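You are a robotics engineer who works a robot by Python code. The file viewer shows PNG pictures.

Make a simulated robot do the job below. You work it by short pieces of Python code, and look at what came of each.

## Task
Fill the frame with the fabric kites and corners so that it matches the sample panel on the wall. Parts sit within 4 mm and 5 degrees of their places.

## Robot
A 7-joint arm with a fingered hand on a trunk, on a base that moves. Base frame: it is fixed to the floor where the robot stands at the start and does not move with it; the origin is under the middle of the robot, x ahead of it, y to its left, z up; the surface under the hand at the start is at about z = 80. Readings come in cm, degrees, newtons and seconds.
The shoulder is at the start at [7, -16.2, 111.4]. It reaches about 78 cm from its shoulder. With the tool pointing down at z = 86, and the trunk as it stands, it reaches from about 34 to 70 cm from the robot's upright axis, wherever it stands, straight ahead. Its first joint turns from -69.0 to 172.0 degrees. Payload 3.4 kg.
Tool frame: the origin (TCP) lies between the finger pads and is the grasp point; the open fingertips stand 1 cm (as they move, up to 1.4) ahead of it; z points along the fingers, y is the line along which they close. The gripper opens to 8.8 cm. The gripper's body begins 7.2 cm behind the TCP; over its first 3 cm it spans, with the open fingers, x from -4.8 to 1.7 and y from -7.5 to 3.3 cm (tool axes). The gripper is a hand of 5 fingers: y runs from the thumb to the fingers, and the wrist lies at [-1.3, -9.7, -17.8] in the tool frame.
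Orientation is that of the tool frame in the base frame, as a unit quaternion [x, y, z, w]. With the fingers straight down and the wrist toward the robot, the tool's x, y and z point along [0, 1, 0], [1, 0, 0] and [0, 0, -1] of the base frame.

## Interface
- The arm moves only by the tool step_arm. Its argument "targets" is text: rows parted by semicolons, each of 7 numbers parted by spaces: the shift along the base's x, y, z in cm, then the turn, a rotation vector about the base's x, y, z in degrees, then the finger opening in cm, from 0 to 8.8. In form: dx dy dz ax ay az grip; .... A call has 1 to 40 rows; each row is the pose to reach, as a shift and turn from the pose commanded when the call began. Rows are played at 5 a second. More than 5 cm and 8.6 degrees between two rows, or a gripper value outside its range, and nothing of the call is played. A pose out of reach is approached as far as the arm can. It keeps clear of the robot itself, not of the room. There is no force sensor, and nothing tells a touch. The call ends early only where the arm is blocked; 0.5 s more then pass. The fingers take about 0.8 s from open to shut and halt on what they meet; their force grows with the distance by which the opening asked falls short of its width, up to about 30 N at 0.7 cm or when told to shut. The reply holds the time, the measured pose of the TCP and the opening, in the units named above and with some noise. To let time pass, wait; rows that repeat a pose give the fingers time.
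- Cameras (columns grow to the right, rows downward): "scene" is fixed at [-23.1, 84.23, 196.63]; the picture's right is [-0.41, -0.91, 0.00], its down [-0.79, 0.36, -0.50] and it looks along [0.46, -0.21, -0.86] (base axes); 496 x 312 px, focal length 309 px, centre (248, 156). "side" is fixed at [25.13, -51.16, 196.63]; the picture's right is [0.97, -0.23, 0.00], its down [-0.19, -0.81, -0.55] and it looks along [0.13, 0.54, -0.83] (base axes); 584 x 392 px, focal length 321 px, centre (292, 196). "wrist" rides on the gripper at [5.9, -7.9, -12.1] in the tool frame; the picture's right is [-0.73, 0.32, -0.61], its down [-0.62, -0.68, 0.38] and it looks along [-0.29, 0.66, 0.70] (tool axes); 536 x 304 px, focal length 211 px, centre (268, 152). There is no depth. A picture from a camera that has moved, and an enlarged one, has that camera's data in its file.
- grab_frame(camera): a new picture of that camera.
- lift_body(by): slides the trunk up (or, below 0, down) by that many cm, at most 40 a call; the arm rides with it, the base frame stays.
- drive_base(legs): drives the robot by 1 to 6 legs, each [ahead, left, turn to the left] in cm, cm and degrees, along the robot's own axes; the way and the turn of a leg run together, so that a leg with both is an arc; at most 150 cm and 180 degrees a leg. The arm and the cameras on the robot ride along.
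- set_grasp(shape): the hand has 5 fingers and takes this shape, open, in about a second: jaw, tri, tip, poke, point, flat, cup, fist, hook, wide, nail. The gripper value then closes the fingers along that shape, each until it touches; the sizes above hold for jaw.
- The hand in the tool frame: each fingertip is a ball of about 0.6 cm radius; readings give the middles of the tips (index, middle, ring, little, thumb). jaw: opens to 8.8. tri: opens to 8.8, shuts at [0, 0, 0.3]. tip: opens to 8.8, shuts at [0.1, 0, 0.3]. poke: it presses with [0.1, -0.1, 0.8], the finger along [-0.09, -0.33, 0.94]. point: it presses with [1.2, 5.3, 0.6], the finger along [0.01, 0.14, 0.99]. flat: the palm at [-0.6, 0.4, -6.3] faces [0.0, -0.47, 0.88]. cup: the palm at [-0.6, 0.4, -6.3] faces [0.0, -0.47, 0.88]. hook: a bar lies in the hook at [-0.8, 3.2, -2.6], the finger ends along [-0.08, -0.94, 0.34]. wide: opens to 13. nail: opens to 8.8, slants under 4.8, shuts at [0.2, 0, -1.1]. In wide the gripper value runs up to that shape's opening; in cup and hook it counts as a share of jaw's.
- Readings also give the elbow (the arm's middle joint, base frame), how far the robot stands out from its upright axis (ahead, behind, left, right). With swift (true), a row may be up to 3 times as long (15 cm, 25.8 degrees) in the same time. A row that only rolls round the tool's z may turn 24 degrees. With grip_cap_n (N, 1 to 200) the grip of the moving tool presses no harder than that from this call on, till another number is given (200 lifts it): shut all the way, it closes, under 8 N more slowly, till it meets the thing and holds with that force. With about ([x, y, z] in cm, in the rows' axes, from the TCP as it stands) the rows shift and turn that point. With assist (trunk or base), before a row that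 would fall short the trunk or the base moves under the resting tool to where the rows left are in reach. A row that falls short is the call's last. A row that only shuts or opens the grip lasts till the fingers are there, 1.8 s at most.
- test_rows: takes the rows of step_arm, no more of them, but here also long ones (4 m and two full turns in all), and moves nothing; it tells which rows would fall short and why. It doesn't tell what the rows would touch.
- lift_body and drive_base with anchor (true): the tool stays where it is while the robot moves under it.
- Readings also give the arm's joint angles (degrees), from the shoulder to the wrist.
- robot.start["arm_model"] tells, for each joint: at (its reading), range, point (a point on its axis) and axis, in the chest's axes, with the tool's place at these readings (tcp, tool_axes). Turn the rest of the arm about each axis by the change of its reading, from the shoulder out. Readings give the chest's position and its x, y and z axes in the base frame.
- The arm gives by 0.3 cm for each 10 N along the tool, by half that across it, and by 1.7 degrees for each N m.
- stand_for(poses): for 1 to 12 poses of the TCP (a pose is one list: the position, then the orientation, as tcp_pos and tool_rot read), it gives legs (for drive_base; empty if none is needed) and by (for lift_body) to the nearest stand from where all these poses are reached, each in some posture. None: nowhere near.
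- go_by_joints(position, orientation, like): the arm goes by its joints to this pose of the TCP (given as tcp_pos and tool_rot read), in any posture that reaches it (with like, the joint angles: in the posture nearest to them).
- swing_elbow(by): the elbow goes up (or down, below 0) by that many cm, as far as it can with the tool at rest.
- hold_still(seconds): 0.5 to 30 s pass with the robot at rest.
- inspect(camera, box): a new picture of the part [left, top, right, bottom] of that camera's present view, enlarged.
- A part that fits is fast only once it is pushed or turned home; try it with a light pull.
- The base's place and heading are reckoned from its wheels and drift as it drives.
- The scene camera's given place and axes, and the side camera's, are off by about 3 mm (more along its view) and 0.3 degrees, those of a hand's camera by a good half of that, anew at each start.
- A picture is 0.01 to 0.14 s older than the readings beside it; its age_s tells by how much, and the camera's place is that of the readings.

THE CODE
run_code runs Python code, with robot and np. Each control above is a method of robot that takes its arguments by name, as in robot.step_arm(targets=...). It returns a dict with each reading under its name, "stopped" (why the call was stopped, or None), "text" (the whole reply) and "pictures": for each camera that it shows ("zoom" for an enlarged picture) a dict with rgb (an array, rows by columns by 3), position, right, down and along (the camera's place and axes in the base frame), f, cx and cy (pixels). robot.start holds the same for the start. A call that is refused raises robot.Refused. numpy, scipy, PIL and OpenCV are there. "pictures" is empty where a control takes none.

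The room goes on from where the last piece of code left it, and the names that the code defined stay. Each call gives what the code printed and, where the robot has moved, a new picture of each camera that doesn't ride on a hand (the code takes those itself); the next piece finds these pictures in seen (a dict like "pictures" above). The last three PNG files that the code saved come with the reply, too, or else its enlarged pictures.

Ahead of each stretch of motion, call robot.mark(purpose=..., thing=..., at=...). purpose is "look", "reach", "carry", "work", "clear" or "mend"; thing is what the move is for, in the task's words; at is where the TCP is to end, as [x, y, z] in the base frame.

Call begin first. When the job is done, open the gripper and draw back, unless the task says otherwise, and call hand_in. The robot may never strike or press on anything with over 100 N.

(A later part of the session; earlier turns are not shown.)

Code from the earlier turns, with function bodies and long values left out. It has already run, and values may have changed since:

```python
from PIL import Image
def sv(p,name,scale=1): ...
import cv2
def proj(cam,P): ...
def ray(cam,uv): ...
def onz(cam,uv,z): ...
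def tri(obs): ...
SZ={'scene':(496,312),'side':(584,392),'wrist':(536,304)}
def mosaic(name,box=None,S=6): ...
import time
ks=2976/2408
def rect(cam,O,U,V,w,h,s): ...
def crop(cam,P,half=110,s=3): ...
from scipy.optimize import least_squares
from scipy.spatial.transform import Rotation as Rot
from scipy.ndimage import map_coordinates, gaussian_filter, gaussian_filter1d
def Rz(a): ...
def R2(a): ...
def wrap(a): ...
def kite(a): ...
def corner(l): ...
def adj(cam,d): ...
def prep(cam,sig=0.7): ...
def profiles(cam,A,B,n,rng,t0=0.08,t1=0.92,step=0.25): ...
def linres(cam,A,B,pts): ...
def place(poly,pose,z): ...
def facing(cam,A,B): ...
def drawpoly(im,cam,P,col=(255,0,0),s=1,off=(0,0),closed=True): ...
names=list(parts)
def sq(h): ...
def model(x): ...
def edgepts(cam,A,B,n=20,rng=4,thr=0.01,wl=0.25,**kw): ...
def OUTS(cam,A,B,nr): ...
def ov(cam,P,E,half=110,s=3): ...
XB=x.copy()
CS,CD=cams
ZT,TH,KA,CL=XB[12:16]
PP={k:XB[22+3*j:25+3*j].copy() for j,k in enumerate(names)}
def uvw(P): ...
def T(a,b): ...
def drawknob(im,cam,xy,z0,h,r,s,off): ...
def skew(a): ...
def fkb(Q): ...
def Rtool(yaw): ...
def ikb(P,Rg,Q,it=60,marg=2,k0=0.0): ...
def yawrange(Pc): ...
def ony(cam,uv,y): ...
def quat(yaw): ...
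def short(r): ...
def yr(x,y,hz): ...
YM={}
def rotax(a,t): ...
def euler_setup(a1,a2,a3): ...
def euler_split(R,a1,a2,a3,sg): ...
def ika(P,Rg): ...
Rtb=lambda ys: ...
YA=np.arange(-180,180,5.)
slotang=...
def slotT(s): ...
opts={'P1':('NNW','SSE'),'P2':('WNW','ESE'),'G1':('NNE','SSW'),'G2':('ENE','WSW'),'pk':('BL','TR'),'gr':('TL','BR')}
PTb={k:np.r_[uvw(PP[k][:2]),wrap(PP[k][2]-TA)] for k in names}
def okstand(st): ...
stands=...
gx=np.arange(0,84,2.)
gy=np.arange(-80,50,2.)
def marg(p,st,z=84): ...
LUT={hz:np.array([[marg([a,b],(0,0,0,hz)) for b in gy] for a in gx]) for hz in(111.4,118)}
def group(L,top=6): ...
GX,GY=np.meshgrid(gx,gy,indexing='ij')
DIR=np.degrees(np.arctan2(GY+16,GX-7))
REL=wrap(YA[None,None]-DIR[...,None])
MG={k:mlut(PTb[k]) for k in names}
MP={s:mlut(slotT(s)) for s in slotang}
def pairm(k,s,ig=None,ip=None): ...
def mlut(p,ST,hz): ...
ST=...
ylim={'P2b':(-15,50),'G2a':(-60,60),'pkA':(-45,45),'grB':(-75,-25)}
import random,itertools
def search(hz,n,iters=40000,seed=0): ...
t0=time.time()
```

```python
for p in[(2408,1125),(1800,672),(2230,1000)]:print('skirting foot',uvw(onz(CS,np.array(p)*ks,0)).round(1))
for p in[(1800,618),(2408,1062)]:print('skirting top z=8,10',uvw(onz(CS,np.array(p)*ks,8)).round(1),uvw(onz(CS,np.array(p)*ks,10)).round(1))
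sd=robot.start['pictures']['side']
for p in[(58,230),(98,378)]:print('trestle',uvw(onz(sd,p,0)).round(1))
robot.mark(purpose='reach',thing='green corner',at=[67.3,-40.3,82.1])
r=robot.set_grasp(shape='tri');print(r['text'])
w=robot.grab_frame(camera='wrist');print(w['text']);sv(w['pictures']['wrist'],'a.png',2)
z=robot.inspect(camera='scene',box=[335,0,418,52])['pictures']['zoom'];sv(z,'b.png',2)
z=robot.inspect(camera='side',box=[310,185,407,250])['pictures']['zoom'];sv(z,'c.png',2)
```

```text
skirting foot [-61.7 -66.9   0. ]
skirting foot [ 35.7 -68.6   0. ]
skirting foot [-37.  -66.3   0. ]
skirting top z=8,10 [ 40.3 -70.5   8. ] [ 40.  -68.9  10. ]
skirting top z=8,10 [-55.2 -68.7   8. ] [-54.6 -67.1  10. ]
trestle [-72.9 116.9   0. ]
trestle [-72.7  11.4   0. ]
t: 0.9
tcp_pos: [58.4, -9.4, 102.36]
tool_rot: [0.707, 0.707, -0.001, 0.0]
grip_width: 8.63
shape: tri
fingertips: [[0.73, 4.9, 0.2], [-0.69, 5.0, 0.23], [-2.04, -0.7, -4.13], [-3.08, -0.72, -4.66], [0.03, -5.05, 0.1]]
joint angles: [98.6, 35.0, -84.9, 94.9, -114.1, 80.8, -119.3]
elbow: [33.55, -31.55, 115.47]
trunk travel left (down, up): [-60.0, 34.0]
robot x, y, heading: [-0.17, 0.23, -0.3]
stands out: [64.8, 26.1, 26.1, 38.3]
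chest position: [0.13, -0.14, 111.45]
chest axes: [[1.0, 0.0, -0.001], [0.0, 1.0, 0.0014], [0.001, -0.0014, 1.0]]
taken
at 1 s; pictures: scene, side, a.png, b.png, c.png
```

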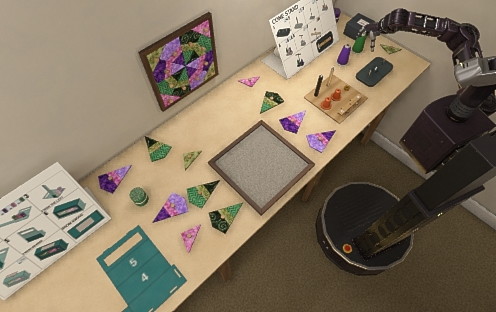

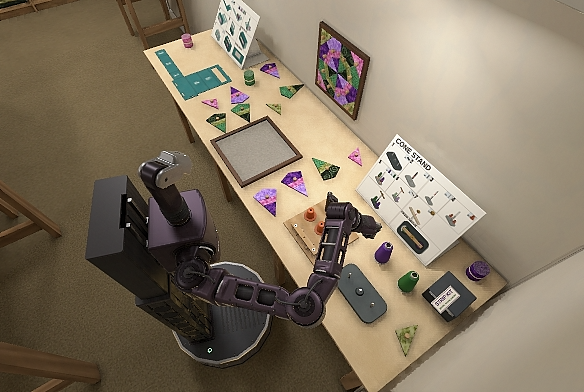

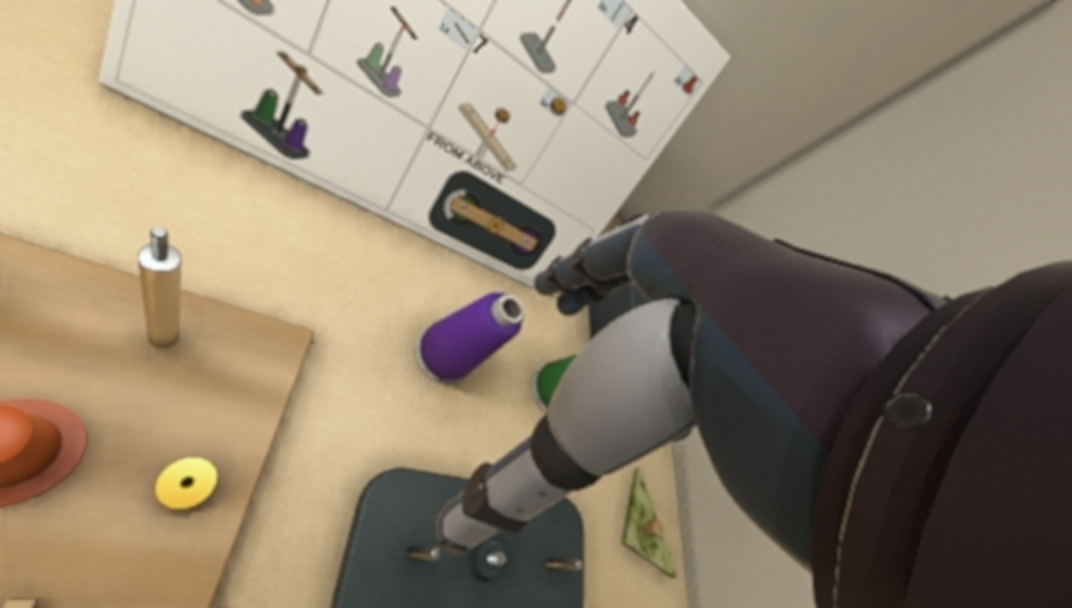

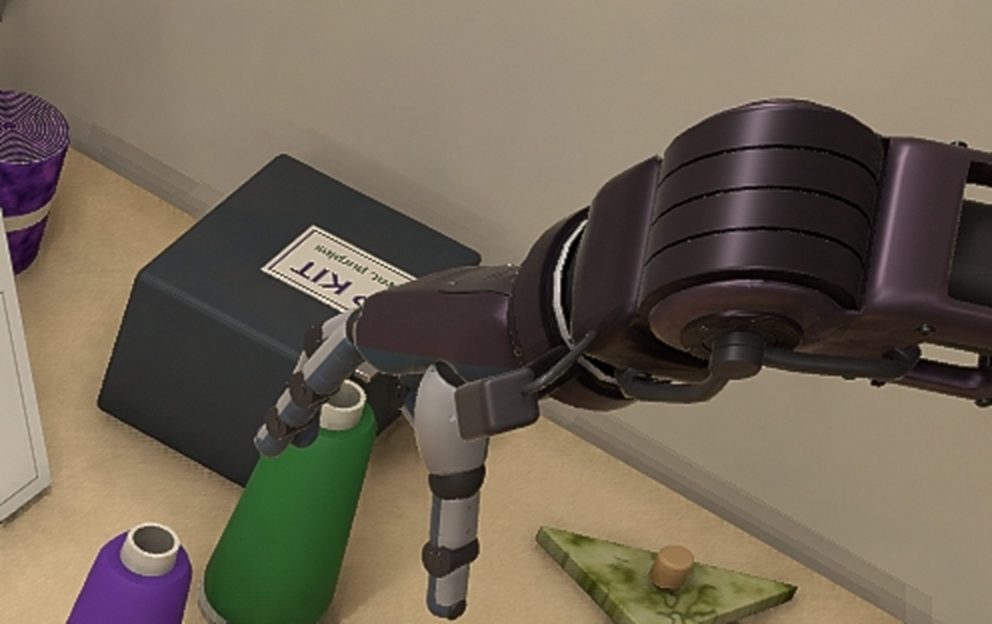

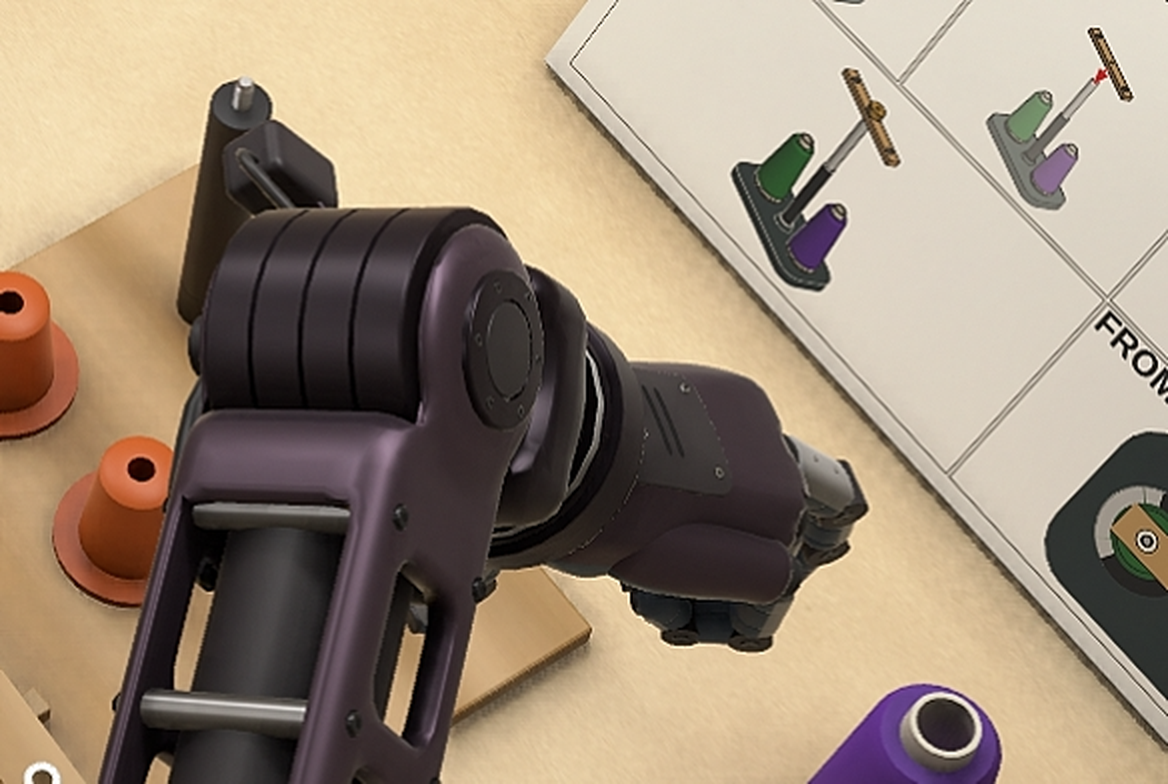

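```python
S={'r':r,'grip':8.8}
LOG=[]
def upd(r):
    if 'tcp_pos' in r: S['r']=r
    return r
def tcp():return np.array(S['r']['tcp_pos'],float)
def Rnow():return Rot.from_quat(S['r']['tool_rot']).as_matrix()
def yawof(R):
    M=R@Rtool(0).T;return np.degrees(np.arctan2(M[1,0]-M[0,1],M[0,0]+M[1,1]))
def head():return S['r']['robot x, y, heading'][2]
def yawnow():
    return head()+wrap(yawof(Rnow())-head())
def brief(r):
    print('t',r['t'],'stop',r['stopped'],'tcp',r['tcp_pos'],'yaw %.2f'%yawof(Rot.from_quat(r['tool_rot']).as_matrix()),'grip',r['grip_width'],'q',r['joint angles'],'elbow',r['elbow'],'base',r['robot x, y, heading'],'chest z',r['chest position'][2])
    for k in r:
        if k not in robot.start and k not in('pictures',):print('  ',k,r[k])
def traj(wps,p0=None,y0=None,g0=None,win=2.0):
    # wps: (pos,yaw,grip,speed cm/row); returns rows of absolute x y z yaw grip
    X=[np.r_[tcp() if p0 is None else p0,yawnow() if y0 is None else y0,S['grip'] if g0 is None else g0]];T_=[0.]
    for p,y,g,v in wps:
        n=np.r_[p,y,g];d=n-X[-1];T_.append(T_[-1]+max(np.linalg.norm(d[:3])/v,abs(d[3])/8.0,1e-3));X.append(n)
    X=np.array(X);T_=np.array(T_);N=int(np.ceil(T_[-1]+win-0.3));k=(T_[-1]+win)/N
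    out=[]
    for i in range(1,N+1):
        ts=i*k-np.linspace(0,win,21);out.append([np.interp(ts,T_,X[:,j]).mean() for j in range(5)])
    return np.array(out)
def rows_of(A,p0=None,R0=None,tilt=None,level=True):
    p0=tcp() if p0 is None else p0;R0=Rnow() if R0 is None else R0
    y0=yawof(R0);t0=Rot.from_matrix(Rtool(y0).T@R0).as_rotvec();t1=(np.zeros(3) if tilt is None else tilt) if level else t0
    rows=[]
    for i,a in enumerate(A):
        f=min(1,(i+1)/max(1,len(A)*0.7));R=Rtool(a[3])@Rot.from_rotvec(t0+(t1-t0)*f).as_matrix()
        rv=np.degrees(Rot.from_matrix(R@R0.T).as_rotvec())
        rows.append(' '.join('%.3f'%v for v in np.r_[a[:3]-p0,rv,a[4]]))
    return ';'.join(rows)
def go(wps,test=False,win=2.0,tilt=None,level=True,**kw):
    A=traj(wps,win=win);assert len(A)<=40,len(A)
    txt=rows_of(A,tilt=tilt,level=level);t=robot.test_rows(targets=txt)
    if test or t.get('would fall short'):
        print(len(A),'rows:',t['text'].split('\n')[0]);
        if not test: raise RuntimeError('short')
        return A
    r=upd(robot.step_arm(targets=txt,**kw));S['grip']=float(A[-1,4]);brief(r);LOG.append(r);return r
g=PP['grB']
wp=[([63,-30,99],-24,4.5,4.2),([g[0]-.3,g[1]+.5,93],-36,3.6,3.5),([g[0],g[1],86.5],-36,3.6,2.5)]
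print(go(wp,test=True).round(1))
r=go(wp);print(r['fingertips'])
W=mosaic('wrist',[140,70,400,290],3);Image.fromarray(W['rgb']).save('a.png')
```

```text
13 rows: every row is in reach
[[ 58.6 -10.5 102.2  -1.3   8.6]
 [ 59.3 -13.6 101.7  -4.8   7.9]
 [ 60.2 -17.7 101.   -9.6   7.1]
 [ 61.2 -21.8 100.3 -14.4   6.2]
 [ 62.1 -25.9  99.7 -19.2   5.4]
 [ 63.1 -29.7  98.7 -23.6   4.7]
 [ 64.2 -32.8  97.3 -27.5   4.2]
 [ 65.3 -35.7  95.5 -31.    4. ]
 [ 66.4 -38.3  93.7 -34.2   3.7]
 [ 67.  -39.8  91.5 -35.8   3.6]
 [ 67.2 -40.1  89.1 -36.    3.6]
 [ 67.3 -40.3  87.2 -36.    3.6]
 [ 67.3 -40.3  86.5 -36.    3.6]]
t 4.0 stop None tcp [67.24, -40.27, 86.4] yaw -36.00 grip 3.54 q [86.3, 38.5, -102.5, 40.3, -108.8, 50.8, -130.0] elbow [32.86, -32.96, 109.15] base [-0.17, 0.23, -0.3] chest z 111.53
   joints allow a turn about the tool's z of [20.0, -20.0]
[[0.68, 2.35, 0.28], [-0.84, 2.37, 0.31], [-2.1, -0.68, -4.66], [-3.08, -0.7, -5.18], [-0.02, -2.4, 0.28]]
at 4 s; pictures: scene, side, a.png
```

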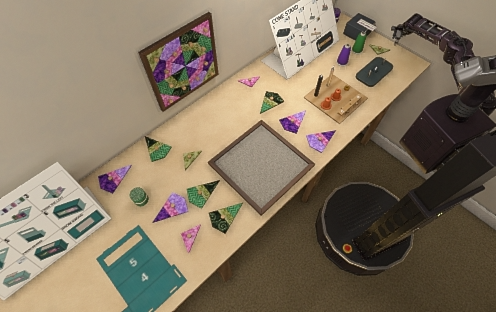

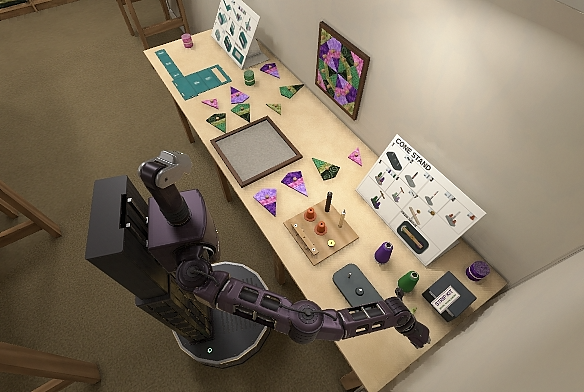

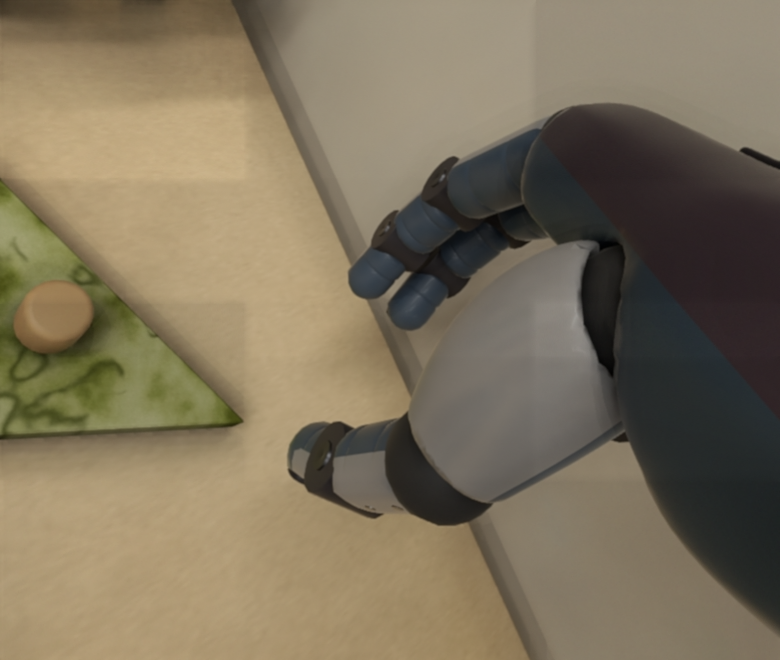

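```python
w=robot.grab_frame(camera='wrist')['pictures']['wrist'];sv(w,'a.png',2)
z=robot.inspect(camera='scene',box=[350,15,433,67])['pictures']['zoom'];sv(z,'b.png',2)
z=robot.inspect(camera='side',box=[360,295,457,360])['pictures']['zoom'];sv(z,'c.png',2)
print(onz(W,[57,310],82.5),onz(W,[242,422],80.95))
```

```text
[ 69.54664024 -34.37923215  82.5       ] [ 66.82635996 -39.77512124  80.95      ]
at 4 s; pictures: a.png, b.png, c.png
```

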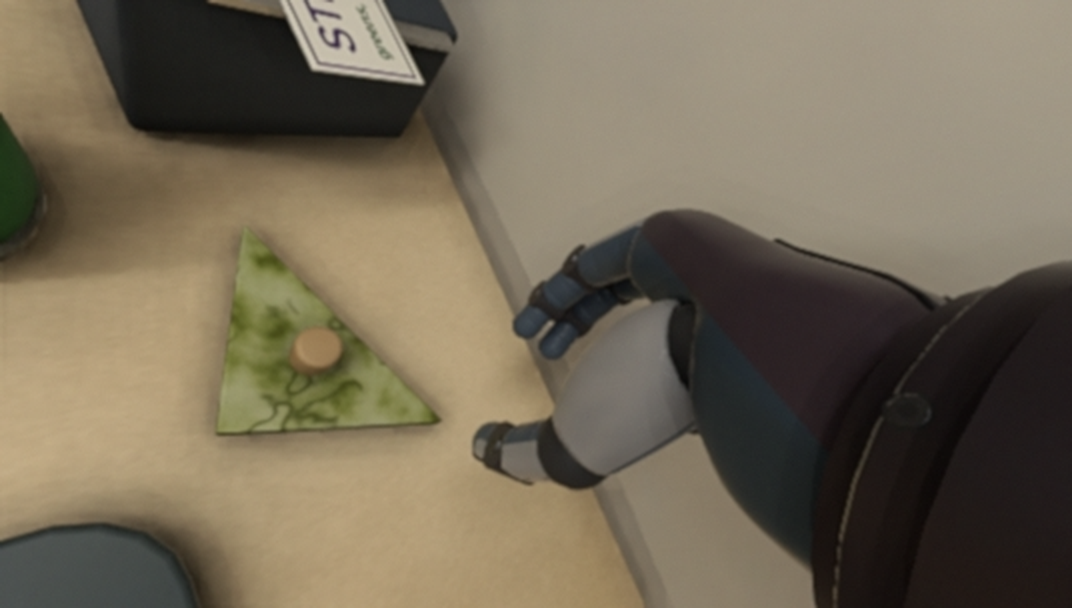

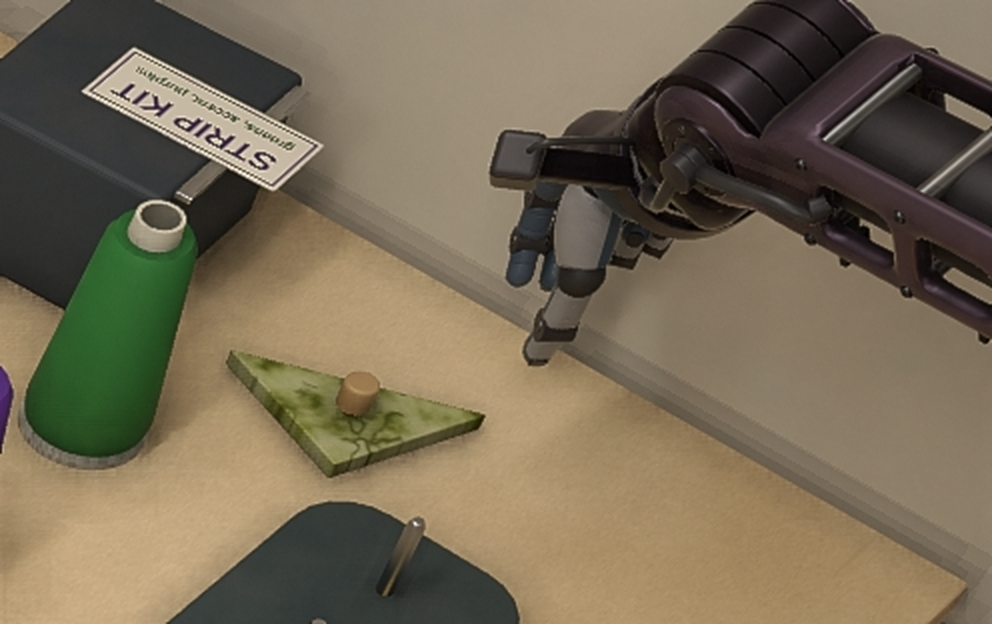

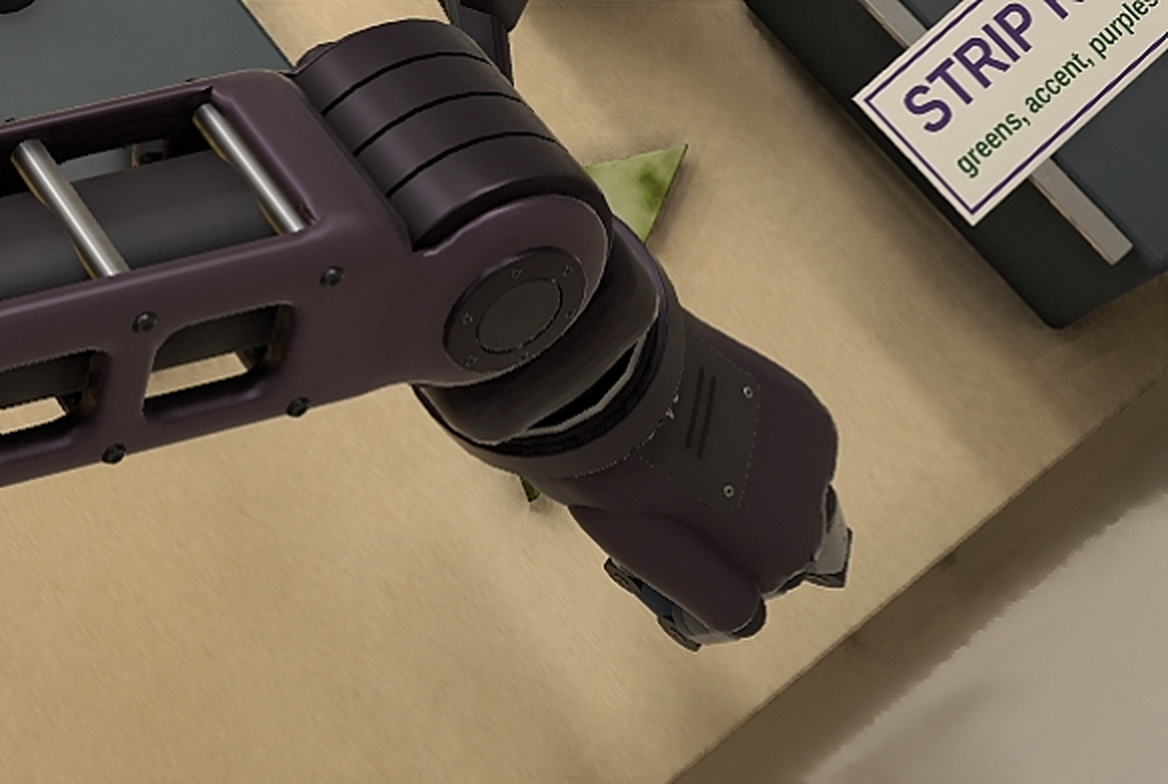

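```python
def mosaic(name,box=None,S=6):
    W,H=SZ[name]
    if box is None: box=[0,0,W,H]
    base=robot.grab_frame(camera=name)['pictures'][name]
    l,t,r,b=[int(round(v)) for v in box];l=max(l,0);t=max(t,0);r=min(r,W);b=min(b,H)
    out=np.zeros(((b-t)*S,(r-l)*S,3),np.float32);wt=np.zeros(out.shape[:2],np.float32)
    ref=cv2.resize(np.asarray(base['rgb'])[t:b,l:r].astype(np.float32),None,fx=S,fy=S,interpolation=cv2.INTER_LINEAR)
    cam=dict(base);cam['f']=base['f']*S;cam['cx']=(base['cx']-l)*S;cam['cy']=(base['cy']-t)*S
    tw,th=W/S,H/S
    nx=max(1,int(np.ceil((r-l-4)/(tw-4))));ny=max(1,int(np.ceil((b-t-4)/(th-4))));poses=[base]
    for x in np.linspace(l,max(l,r-tw),nx):
        for y in np.linspace(t,max(t,b-th),ny):
            x=min(x,W-tw);y=min(y,H-th)
            z=robot.inspect(camera=name,box=[float(x),float(y),float(min(W,x+tw)),float(min(H,y+th))])['pictures']['zoom'];poses.append(z)
            k=cam['f']/z['f']
            M=np.array([[k,0,cam['cx']-k*z['cx']+0.5*k-0.5],[0,k,cam['cy']-k*z['cy']+0.5*k-0.5]])
            h,w=z['rgb'].shape[:2]
            ww=np.minimum.outer(np.minimum(np.arange(h)+1,h-np.arange(h)),np.minimum(np.arange(w)+1,w-np.arange(w))).clip(0,12).astype(np.float32)
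            a=cv2.warpAffine(z['rgb'].astype(np.float32),M,out.shape[1::-1],borderMode=cv2.BORDER_REPLICATE)
            m=cv2.warpAffine(ww,M,out.shape[1::-1])
            gain=ref[m>1].mean(0)/a[m>1].mean(0)
            out+=a*gain*m[...,None];wt+=m
    cam['rgb']=(out/np.maximum(wt,1e-6)[...,None]).clip(0,255).astype(np.uint8)
    cam['spread']=np.std([p['position'] for p in poses],0)
    for n in('position','right','down','along'):cam[n]=np.mean([p[n] for p in poses],0)
    cam['name']=name
    return cam
DEL={'scene':XB[:6],'side':XB[6:12]}
def fixedshot(name,P,rad,S=6):
    c=adj(robot.start['pictures'][name],DEL[name]);P=np.atleast_2d(P)
    uv=proj(c,np.concatenate([P+d for d in([rad,0,0],[-rad,0,0],[0,rad,0],[0,-rad,0])]))
    return adj(mosaic(name,np.r_[uv.min(0),uv.max(0)],S),DEL[name])
def polyof(k):return kite(KA) if k[0] in 'PG' else corner(CL)
def pedges(k,po,z0,tilt=(0,0)):
    poly=polyof(k);R=Rot.from_rotvec(np.radians([tilt[0],tilt[1],0])).as_matrix()@Rz(po[2]);c=np.r_[po[:2],z0+TH]
    top=np.c_[poly,np.zeros(len(poly))]@R.T+c;bot=top-R[:,2]*TH
    return [(k,top[i],top[(i+1)%len(poly)],bot[i],bot[(i+1)%len(poly)]) for i in range(len(poly))]
def fit(build,x0,rngs=(12,6,4,3),prior=None,verbose=True,n=24,maskf=None):
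    x=np.array(x0,float)
    for rng in rngs:
        obs=[]
        for ci,(c,E) in enumerate(build(x)):
            for ei,e in enumerate(E):
                f=facing(c,e[1],e[2])
                if f and e[3] is None:continue
                o=3 if f else 1
                if min((e[o]-c['position'])@c['along'],(e[o+1]-c['position'])@c['along'])<2:continue
                p=edgepts(c,e[o],e[o+1],n=n,rng=rng,wl=0.15 if f else 0.6)
                if 'mask' in c and len(p):p=p[c['mask'][p[:,1].astype(int),p[:,0].astype(int)]==0]
                if len(p)>3:obs.append((ci,ei,o,p))
        def res(x):
            B=build(x);r=[linres(B[ci][0],B[ci][1][ei][o],B[ci][1][ei][o+1],p)*(1 if o==1 else 0.5) for ci,ei,o,p in obs]
            return np.concatenate(r+([prior(x)] if prior else []))
        so=least_squares(res,x,loss='cauchy',f_scale=max(0.4,rng/6));x=so.x
    if verbose:
        B=build(x);print(' '.join('c%d:%s%d%s n%d %.1f|'%(ci,B[ci][1][ei][0],ei,'t' if o==1 else 'b',len(p),np.median(linres(B[ci][0],B[ci][1][ei][o],B[ci][1][ei][o+1],p))) for ci,ei,o,p in obs))
    return x
def overlay(c,E,s=1):
    im=cv2.resize(np.asarray(c['rgb']).astype(np.uint8),None,fx=s,fy=s,interpolation=cv2.INTER_CUBIC)
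    for e in E:
        if min((e[1]-c['position'])@c['along'],(e[2]-c['position'])@c['along'])<2:continue
        drawpoly(im,c,np.array([e[1],e[2]]),(255,0,0),s,(0,0),False)
        if e[3] is not None and facing(c,e[1],e[2]):drawpoly(im,c,np.array([e[3],e[4]]),(0,0,255),s,(0,0),False)
    return im
def changed():
    ims=[]
    for n in('scene','side'):
        a=np.asarray(robot.grab_frame(camera=n)['pictures'][n]['rgb']).astype(float);b=np.asarray(robot.start['pictures'][n]['rgb']).astype(float)
        d=np.abs(a*b.mean()/a.mean()-b).max(2);ims.append(cv2.copyMakeBorder((d*3).clip(0,255).astype(np.uint8),0,392-len(d),0,0,0))
    Image.fromarray(np.hstack(ims)).save('d.png')
changed()
C1=fixedshot('scene',[69.5,-34.4,81],8)
W=mosaic('wrist',[90,95,290,245],3);print(W['spread'])
xs_=fit(lambda x:[(C1,pedges('grB',x,ZT))],[69.6,-34.4,135]);print('scene',xs_.round(2))
xw=fit(lambda x:[(W,pedges('grB',x,x[3]))],np.r_[xs_,ZT],rngs=(25,12,6,4));print('wrist',xw.round(2))
xw2=fit(lambda x:[(W,pedges('grB',x,ZT))],xs_,rngs=(25,12,6,4));print('wrist',xw2.round(2))
Image.fromarray(overlay(W,pedges('grB',xw,xw[3]),2)).save('a.png')
print(S['r']['tcp_pos'],W['position'])
```

```text
[0.00000000e+00 3.55271368e-15 0.00000000e+00]
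c0:grB0b n24 -0.3| c0:grB1t n22 -0.2| c0:grB2b n24 -0.3|
scene [ 69.58 -34.68 133.63]
c0:grB0b n24 -0.1| c0:grB1t n24 -0.1| c0:grB2b n24 -0.2|
wrist [ 69.77 -34.52 133.66  79.88]
c0:grB0b n24 2.1| c0:grB1t n24 0.5| c0:grB2b n24 0.2|
wrist [ 69.68 -34.5  133.49]
[67.24, -40.27, 86.4] [ 64.12 -30.83  98.49]
at 4 s; pictures: d.png, a.png
```

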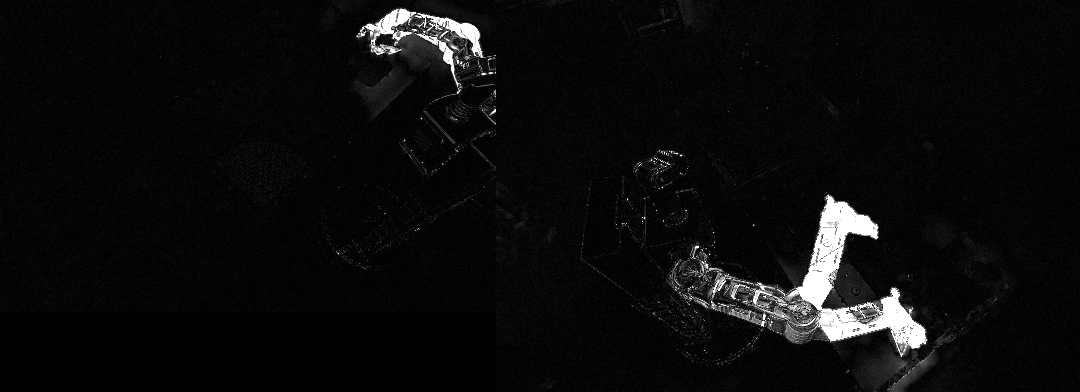

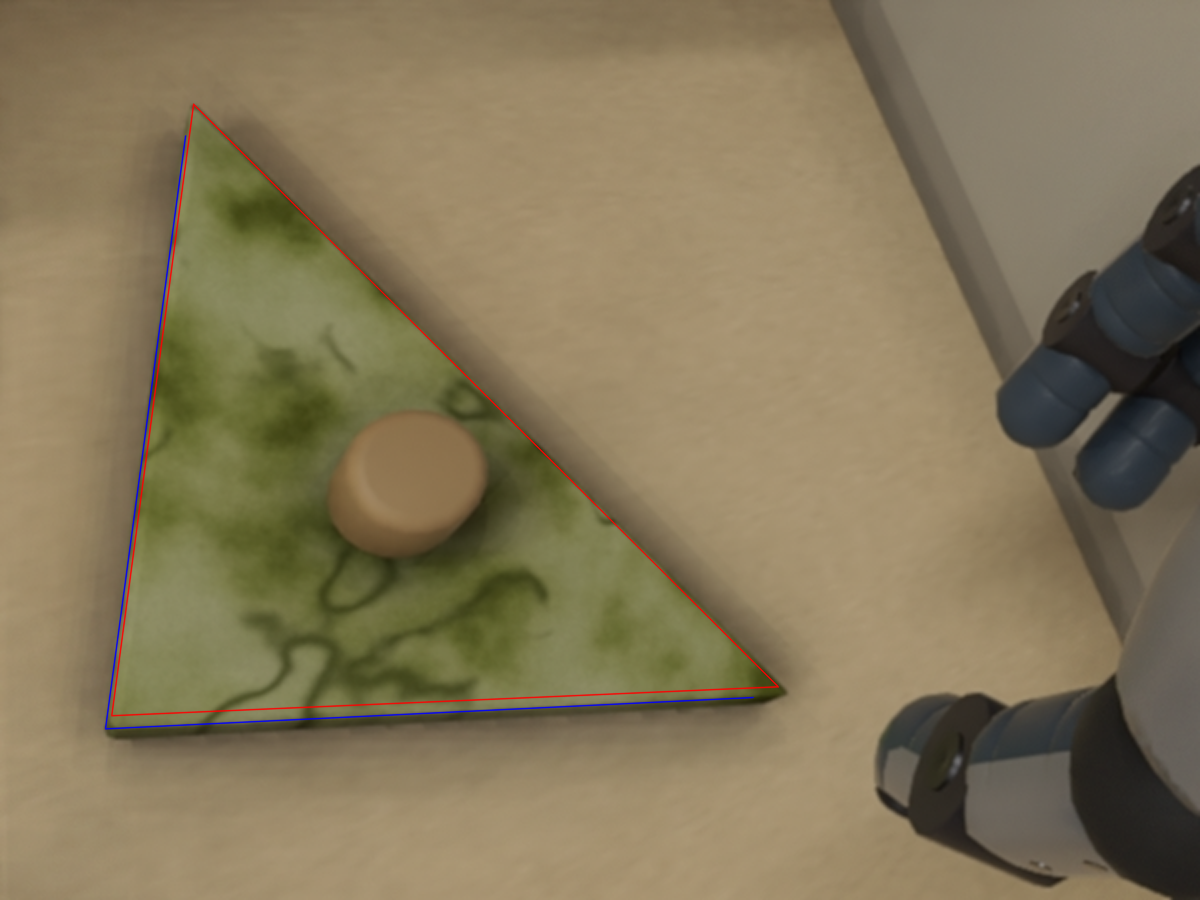

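```python
def gprof(cam,A,B,nseg,rng,m=8,t0=0.06,t1=0.94):
    P,nr,s,V,ok=profiles(cam,A,B,nseg*m,rng,t0=t0,t1=t1)
    if 'mask' in cam:
        M=cam['mask'];ok&=M[P[:,1].astype(int).clip(0,M.shape[0]-1),P[:,0].astype(int).clip(0,M.shape[1]-1)]==0
    L=np.sqrt(V+4)*16
    D=gaussian_filter1d(L,2,axis=1,order=1)/(s[1]-s[0])
    D=D.reshape(nseg,m,len(s),3).mean(1);u=L.reshape(nseg,m,len(s),3).mean(1);u/=np.linalg.norm(u,axis=2,keepdims=True)
    al=(D*u).sum(2);pe=D-al[...,None]*u
    return P.reshape(nseg,m,2).mean(1),nr,s,np.sqrt((pe**2).sum(2)*4+(0.6*al)**2),ok.reshape(nseg,m).all(1)
def edgeobs(c,e,rng,nseg):
    f=facing(c,e[1],e[2])
    if f and e[3] is None:return None
    if min((e[1]-c['position'])@c['along'],(e[2]-c['position'])@c['along'])<1.5:return None
    P,nr,s,G,ok=gprof(c,e[1],e[2],nseg,rng)
    if f:
        P2,nr2,s2,G2,ok2=gprof(c,e[3],e[4],nseg,rng);G=(np.sqrt(G)+np.sqrt(G2))**2/4;ok&=ok2
    i=G.argmax(1);ok&=(i>0)&(i<len(s)-1)&(G.max(1)>1.2)
    return (P+s[i][:,None]*nr)[ok],f
def fit(build,x0,rngs=(12,6,4,3),prior=None,verbose=True):
    x=np.array(x0,float)
    for rng in rngs:
        obs=[]
        for ci,(c,E) in enumerate(build(x)):
            for ei,e in enumerate(E):
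                o=edgeobs(c,e,rng,int(max(4,np.linalg.norm(e[1]-e[2])/1.0)))
                if o is not None and len(o[0])>1:obs.append((ci,ei,o[1],o[0]))
        def res(x):
            B=build(x);r=[linres(B[ci][0],B[ci][1][ei][1],B[ci][1][ei][2],p)*(0.7 if f else 1) for ci,ei,f,p in obs]
            return np.concatenate(r+([prior(x)] if prior else []))
        npr=len(prior(x)) if prior else 0;fs=max(0.4,rng/6)
        def loss(z):
            rho=np.stack([np.log1p(z),1/(1+z),-1/(1+z)**2])
            if npr:rho[:,-npr:]=np.stack([z[-npr:],np.ones(npr),np.zeros(npr)])
            return rho
        so=least_squares(res,x,loss=loss,f_scale=fs);x=so.x
    if verbose:
        B=build(x);print(' '.join('c%d:%s%d%s n%d %.1f|'%(ci,B[ci][1][ei][0],ei,'b' if f else 't',len(p),np.median(linres(B[ci][0],B[ci][1][ei][1],B[ci][1][ei][2],p))) for ci,ei,f,p in obs))
    return x
xs_=fit(lambda x:[(C1,pedges('grB',x,ZT))],[69.6,-34.4,135]);print('scene',xs_.round(2))
xw=fit(lambda x:[(W,pedges('grB',x,x[3]))],np.r_[xs_,ZT],rngs=(25,12,6,4));print('wrist',xw.round(2))
im=overlay(W,pedges('grB',xw,xw[3]),2)
def drawtips(im,c,s):
    for ft in np.array(S['r']['fingertips'])[[0,1,4]]:
        P=tcp()+Rnow()@ft;uv=proj(c,P)*s;rad=0.6*c['f']/((P-c['position'])@c['along'])*s;cv2.circle(im,(int(uv[0]),int(uv[1])),int(rad),(255,255,0),1,cv2.LINE_AA);print(uv.round(0))
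drawtips(im,W,2);drawknob(im,W,xw[:2],xw[3]+TH,1.6,0.8,2,(0,0))
Image.fromarray(im).save('a.png')
```

```text
c0:grB0b n8 -0.2| c0:grB1t n11 -0.3| c0:grB2b n8 -0.4|
scene [ 69.55 -34.65 133.72]
c0:grB0b n8 0.0| c0:grB1t n11 0.0| c0:grB2b n8 -0.0|
wrist [ 69.57 -34.48 133.79  80.31]
[1033.  407.]
[1113.  474.]
[933. 752.]
at 4 s; pictures: a.png
```

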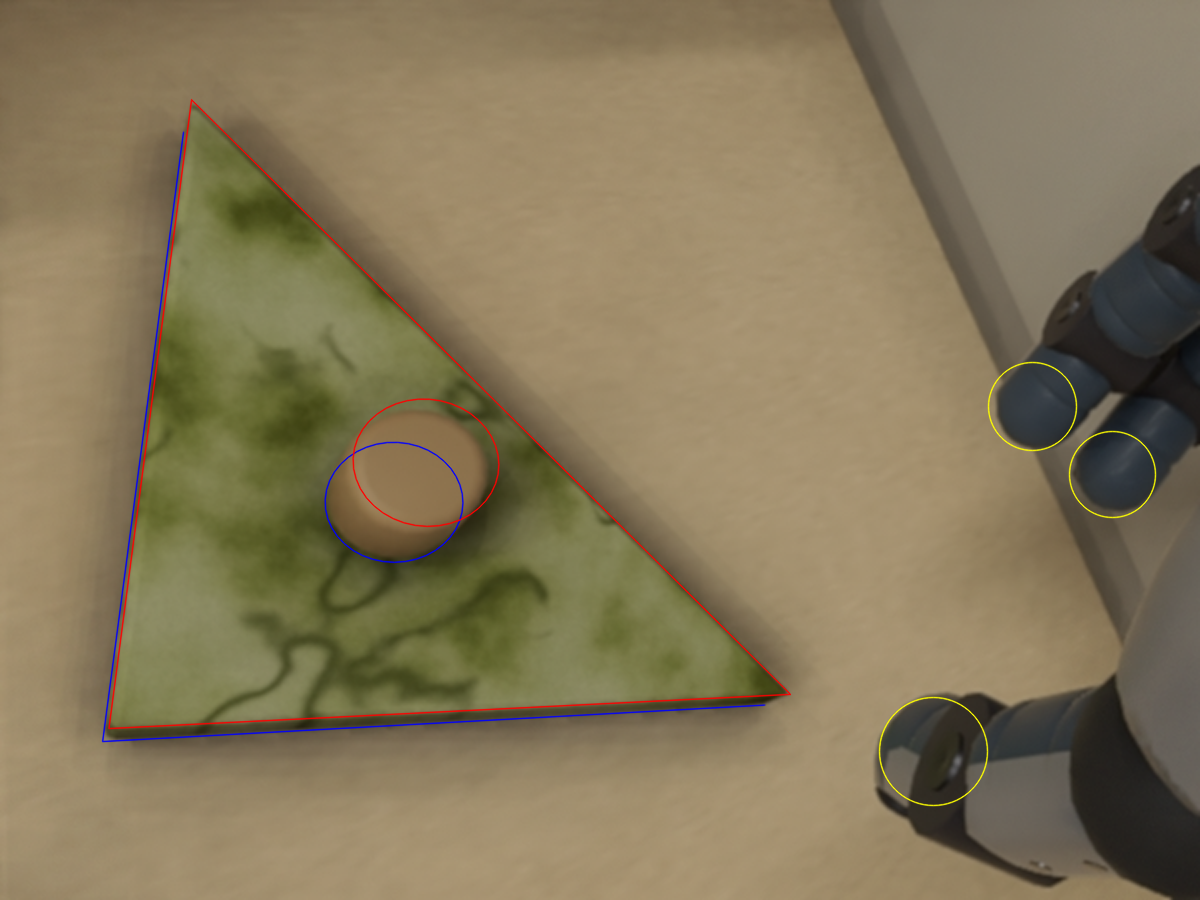

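```python
PP['grB']=np.array([69.57,-34.55,133.7]);g=PP['grB'];ZG=82.08
robot.mark(purpose='reach',thing='green corner',at=[g[0],g[1],ZG])
r=go([([g[0],g[1],85.4],-36,3.6,2.5),([g[0],g[1],ZG],-36,3.6,1.2)],win=1.5)
W0=W
W=mosaic('wrist',[170,100,350,270],3)
xw=fit(lambda x:[(W,pedges('grB',x,x[3]))],np.r_[g,ZT],rngs=(20,10,6,4));print('wrist',xw.round(2))
im=overlay(W,pedges('grB',xw,xw[3]),2);drawtips(im,W,2);drawknob(im,W,xw[:2],xw[3]+TH,1.5,0.8,2,(0,0));Image.fromarray(im).save('a.png')
```

```text
t 6.6 stop None tcp [69.55, -34.64, 82.4] yaw -36.00 grip 3.54 q [81.1, 27.1, -102.5, 29.5, -109.5, 48.2, -127.1] elbow [35.58, -27.44, 106.41] base [-0.17, 0.23, -0.3] chest z 111.53
   joints allow a turn about the tool's z of [10.0, -20.0]
c0:grB0b n6 -0.5| c0:grB1t n8 -0.0| c0:grB2b n6 1.2|
wrist [ 69.08 -35.17 133.76  79.2 ]
[572. 371.]
[652. 438.]
[475. 717.]
at 7 s; pictures: scene, side, a.png
```

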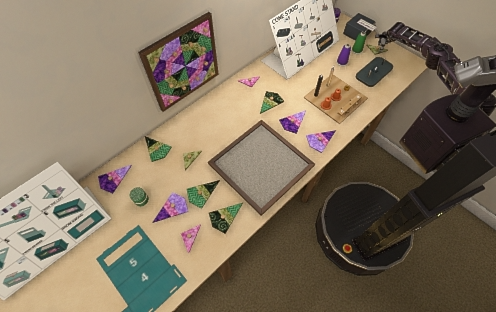

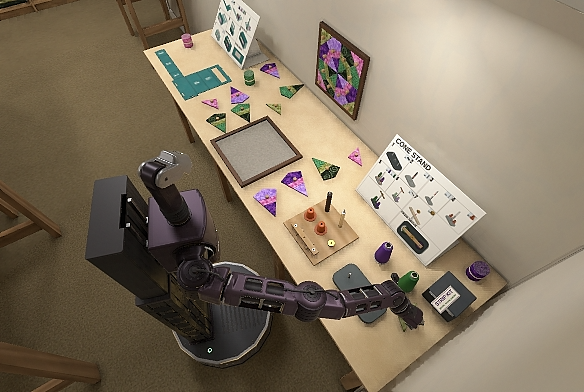

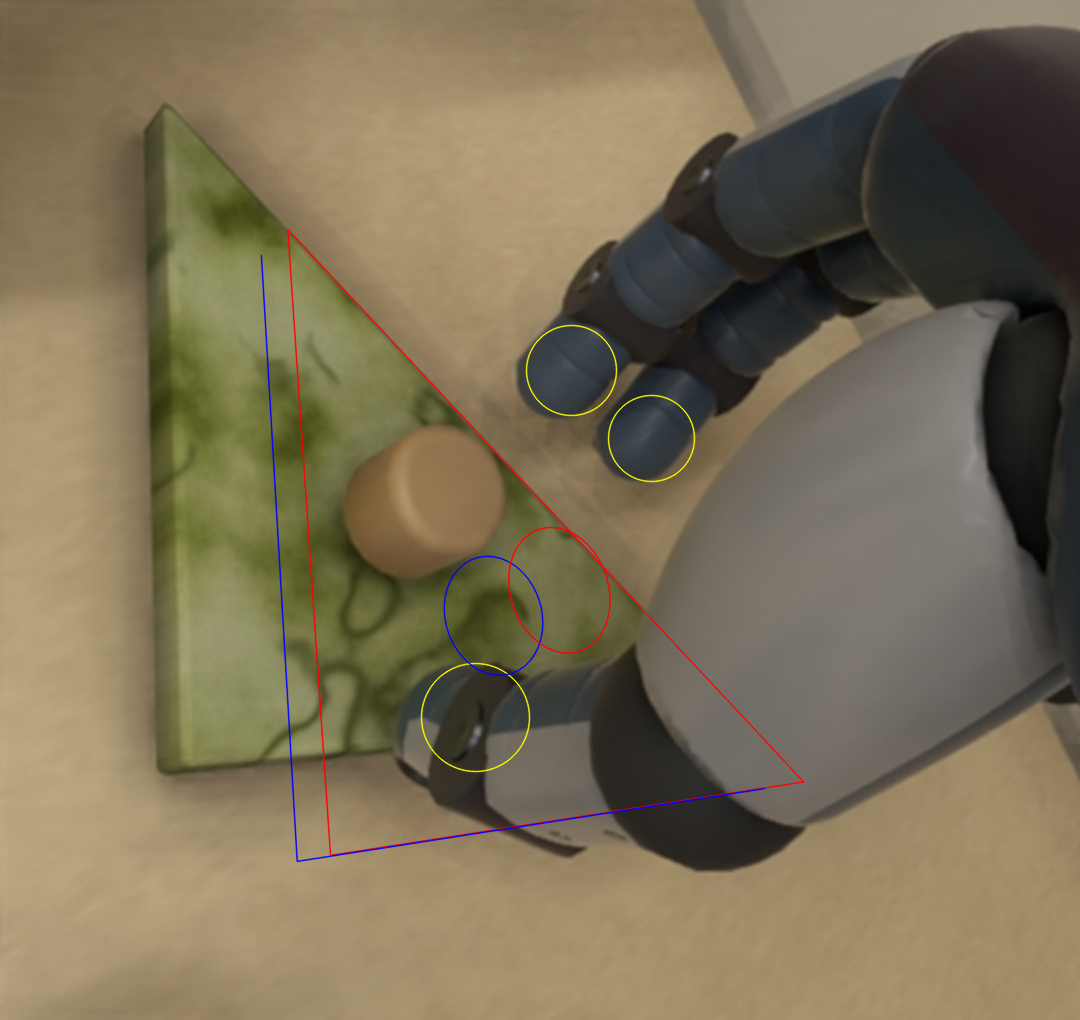

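```python
def onmos(c,uv,s,z):return onz(c,np.array(uv)/s,z)
print(onmos(W,[166,105],2,ZT+TH),onmos(W,[192,767],2,ZT+TH),onmos(W,[452,487],2,82.45))
print(place(corner(CL),PP['grB'],81))
print(W['position'],tcp(),Rnow().T@(W['position']-tcp()),S['r']['tool_rot'])
w=robot.grab_frame(camera='wrist');print(w['text'],w['pictures']['wrist']['position']);sv(w['pictures']['wrist'],'a.png',2)
C2=fixedshot('scene',[69.5,-34.4,83],12)
Image.fromarray(overlay(C2,pedges('grB',PP['grB'],ZT),3)).save('b.png')
```

```text
[ 75.4876049  -30.59990339  80.94768331] [ 67.53730909 -30.49805651  80.94768331] [ 70.11598539 -33.11030146  82.45      ]
[[ 66.95565053 -31.81423955  81.        ]
 [ 66.77353406 -39.83940443  81.        ]
 [ 74.98081541 -31.99635602  81.        ]]
[ 66.47 -25.06  94.26] [ 69.55 -34.64  82.4 ] [  5.95056279  -8.09069347 -11.8766107 ] [0.891, 0.454, 0.001, 0.001]
taken [ 66.47 -25.06  94.26]
at 7 s; pictures: a.png, b.png
```

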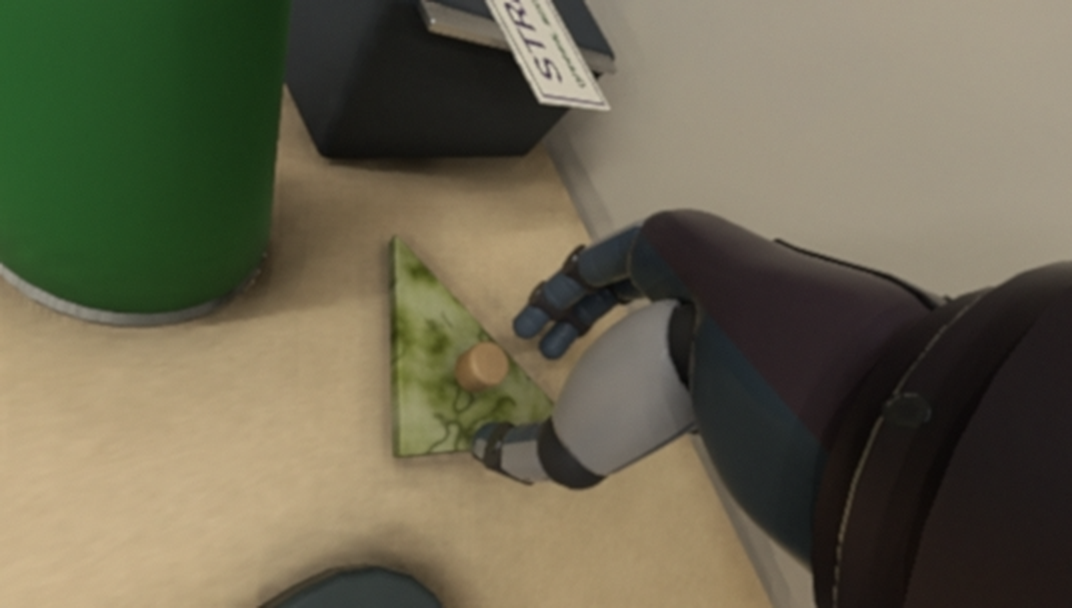

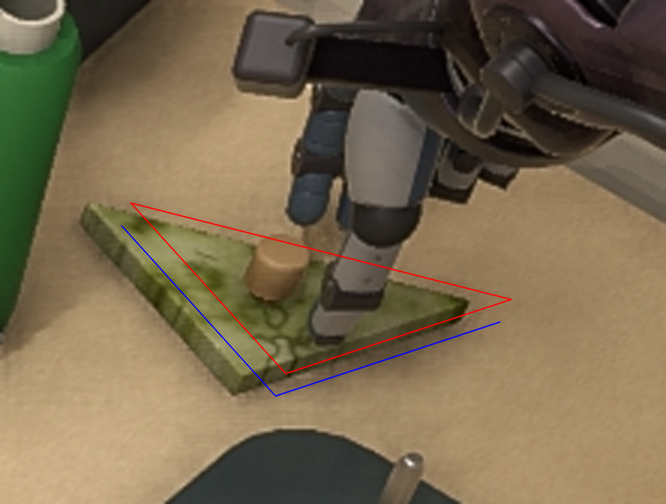

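```python
print(LOG[-1]['pictures'].keys())
def camR(c):return Rot.from_matrix(np.c_[c['right'],c['down'],c['along']]).as_matrix()
HE=[]
def addHE(r,c):
    R=Rot.from_quat(r['tool_rot']).as_matrix();HE.append((R.T@(c['position']-np.array(r['tcp_pos'])),R.T@camR(c)))
addHE(robot.start,robot.start['pictures']['wrist']);addHE(LOG[0],W0);addHE(LOG[1],W)
def he():
    return (np.sum([h[0] for h in HE],0)+2*np.array([5.9,-7.92,-12.1]))/(len(HE)+2),Rot.from_matrix([h[1] for h in HE]).mean().as_matrix()
def upd(r):
    S['r']=r;c=r['pictures'].get('wrist') or robot.grab_frame(camera='wrist')['pictures']['wrist'];S['c']=c;addHE(r,c);return r
S['c']=W
def Rnow():return camR(S['c'])@he()[1].T
def tcp():return S['c']['position']-Rnow()@he()[0]
print(he()[0],tcp())
# mask of the hand in the wrist picture: right of the fingers
def handmask(c):
    k=c['f']/210.9;poly=np.array([[254,160],[262,141],[284,119],[320,100],[536,100],[536,304],[400,304],[350,225],[292,247],[262,245],[233,232],[233,212],[244,200],[256,190]],float)
    p=(poly-[268,152])*k+[c['cx'],c['cy']];M=np.zeros(c['rgb'].shape[:2],np.uint8);cv2.fillPoly(M,[p.astype(np.int32)],1);c['mask']=M;return c
handmask(W)
xw=fit(lambda x:[(W,pedges('grB',x,ZT))],[70.12,-33.15,134],rngs=(12,8,5,4));print('wrist',xw.round(2))
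xs_=fit(lambda x:[(C2,pedges('grB',x,ZT))],xw,rngs=(5,3));print('scene',xs_.round(2))
PP['grB']=xw.copy();g=xw
robot.mark(purpose='reach',thing='green corner',at=[g[0],g[1],ZG])
r=go([([g[0],g[1],ZG],-36,3.6,1.0)],win=1.0);print(tcp())
W=handmask(mosaic('wrist',[170,100,350,270],3))
xw=fit(lambda x:[(W,pedges('grB',x,ZT))],g,rngs=(12,8,5,4));print('wrist',xw.round(2))
im=overlay(W,pedges('grB',xw,ZT),2);drawtips(im,W,2);drawknob(im,W,xw[:2],ZT+TH,1.5,0.8,2,(0,0));Image.fromarray(im).save('a.png')
```

```text
dict_keys([])
[  5.91537585  -8.00409702 -12.05076285] [ 69.45407892 -34.5723489   82.22303123]
c0:grB0b n2 0.1| c0:grB1t n6 0.0| c0:grB2b n8 0.1|
wrist [ 70.16 -33.16 133.72]
c0:grB0b n8 -0.4| c0:grB1t n11 -0.4| c0:grB2b n8 -0.2|
scene [ 70.08 -33.37 133.24]
t 7.7 stop None tcp [70.23, -33.24, 82.07] yaw -36.00 grip 3.54 q [80.3, 22.8, -101.6, 23.3, -108.1, 48.1, -129.6] elbow [35.98, -25.53, 106.17] base [-0.17, 0.23, -0.3] chest z 111.53
   joints allow a turn about the tool's z of [0.0, -20.0]
[ 70.16122512 -33.17282753  82.12272917]
c0:grB1t n4 -0.1| c0:grB2b n8 0.1|
wrist [ 70.27 -33.24 133.56]
[561. 381.]
[641. 448.]
[463. 728.]
at 8 s; pictures: scene, side, a.png
```

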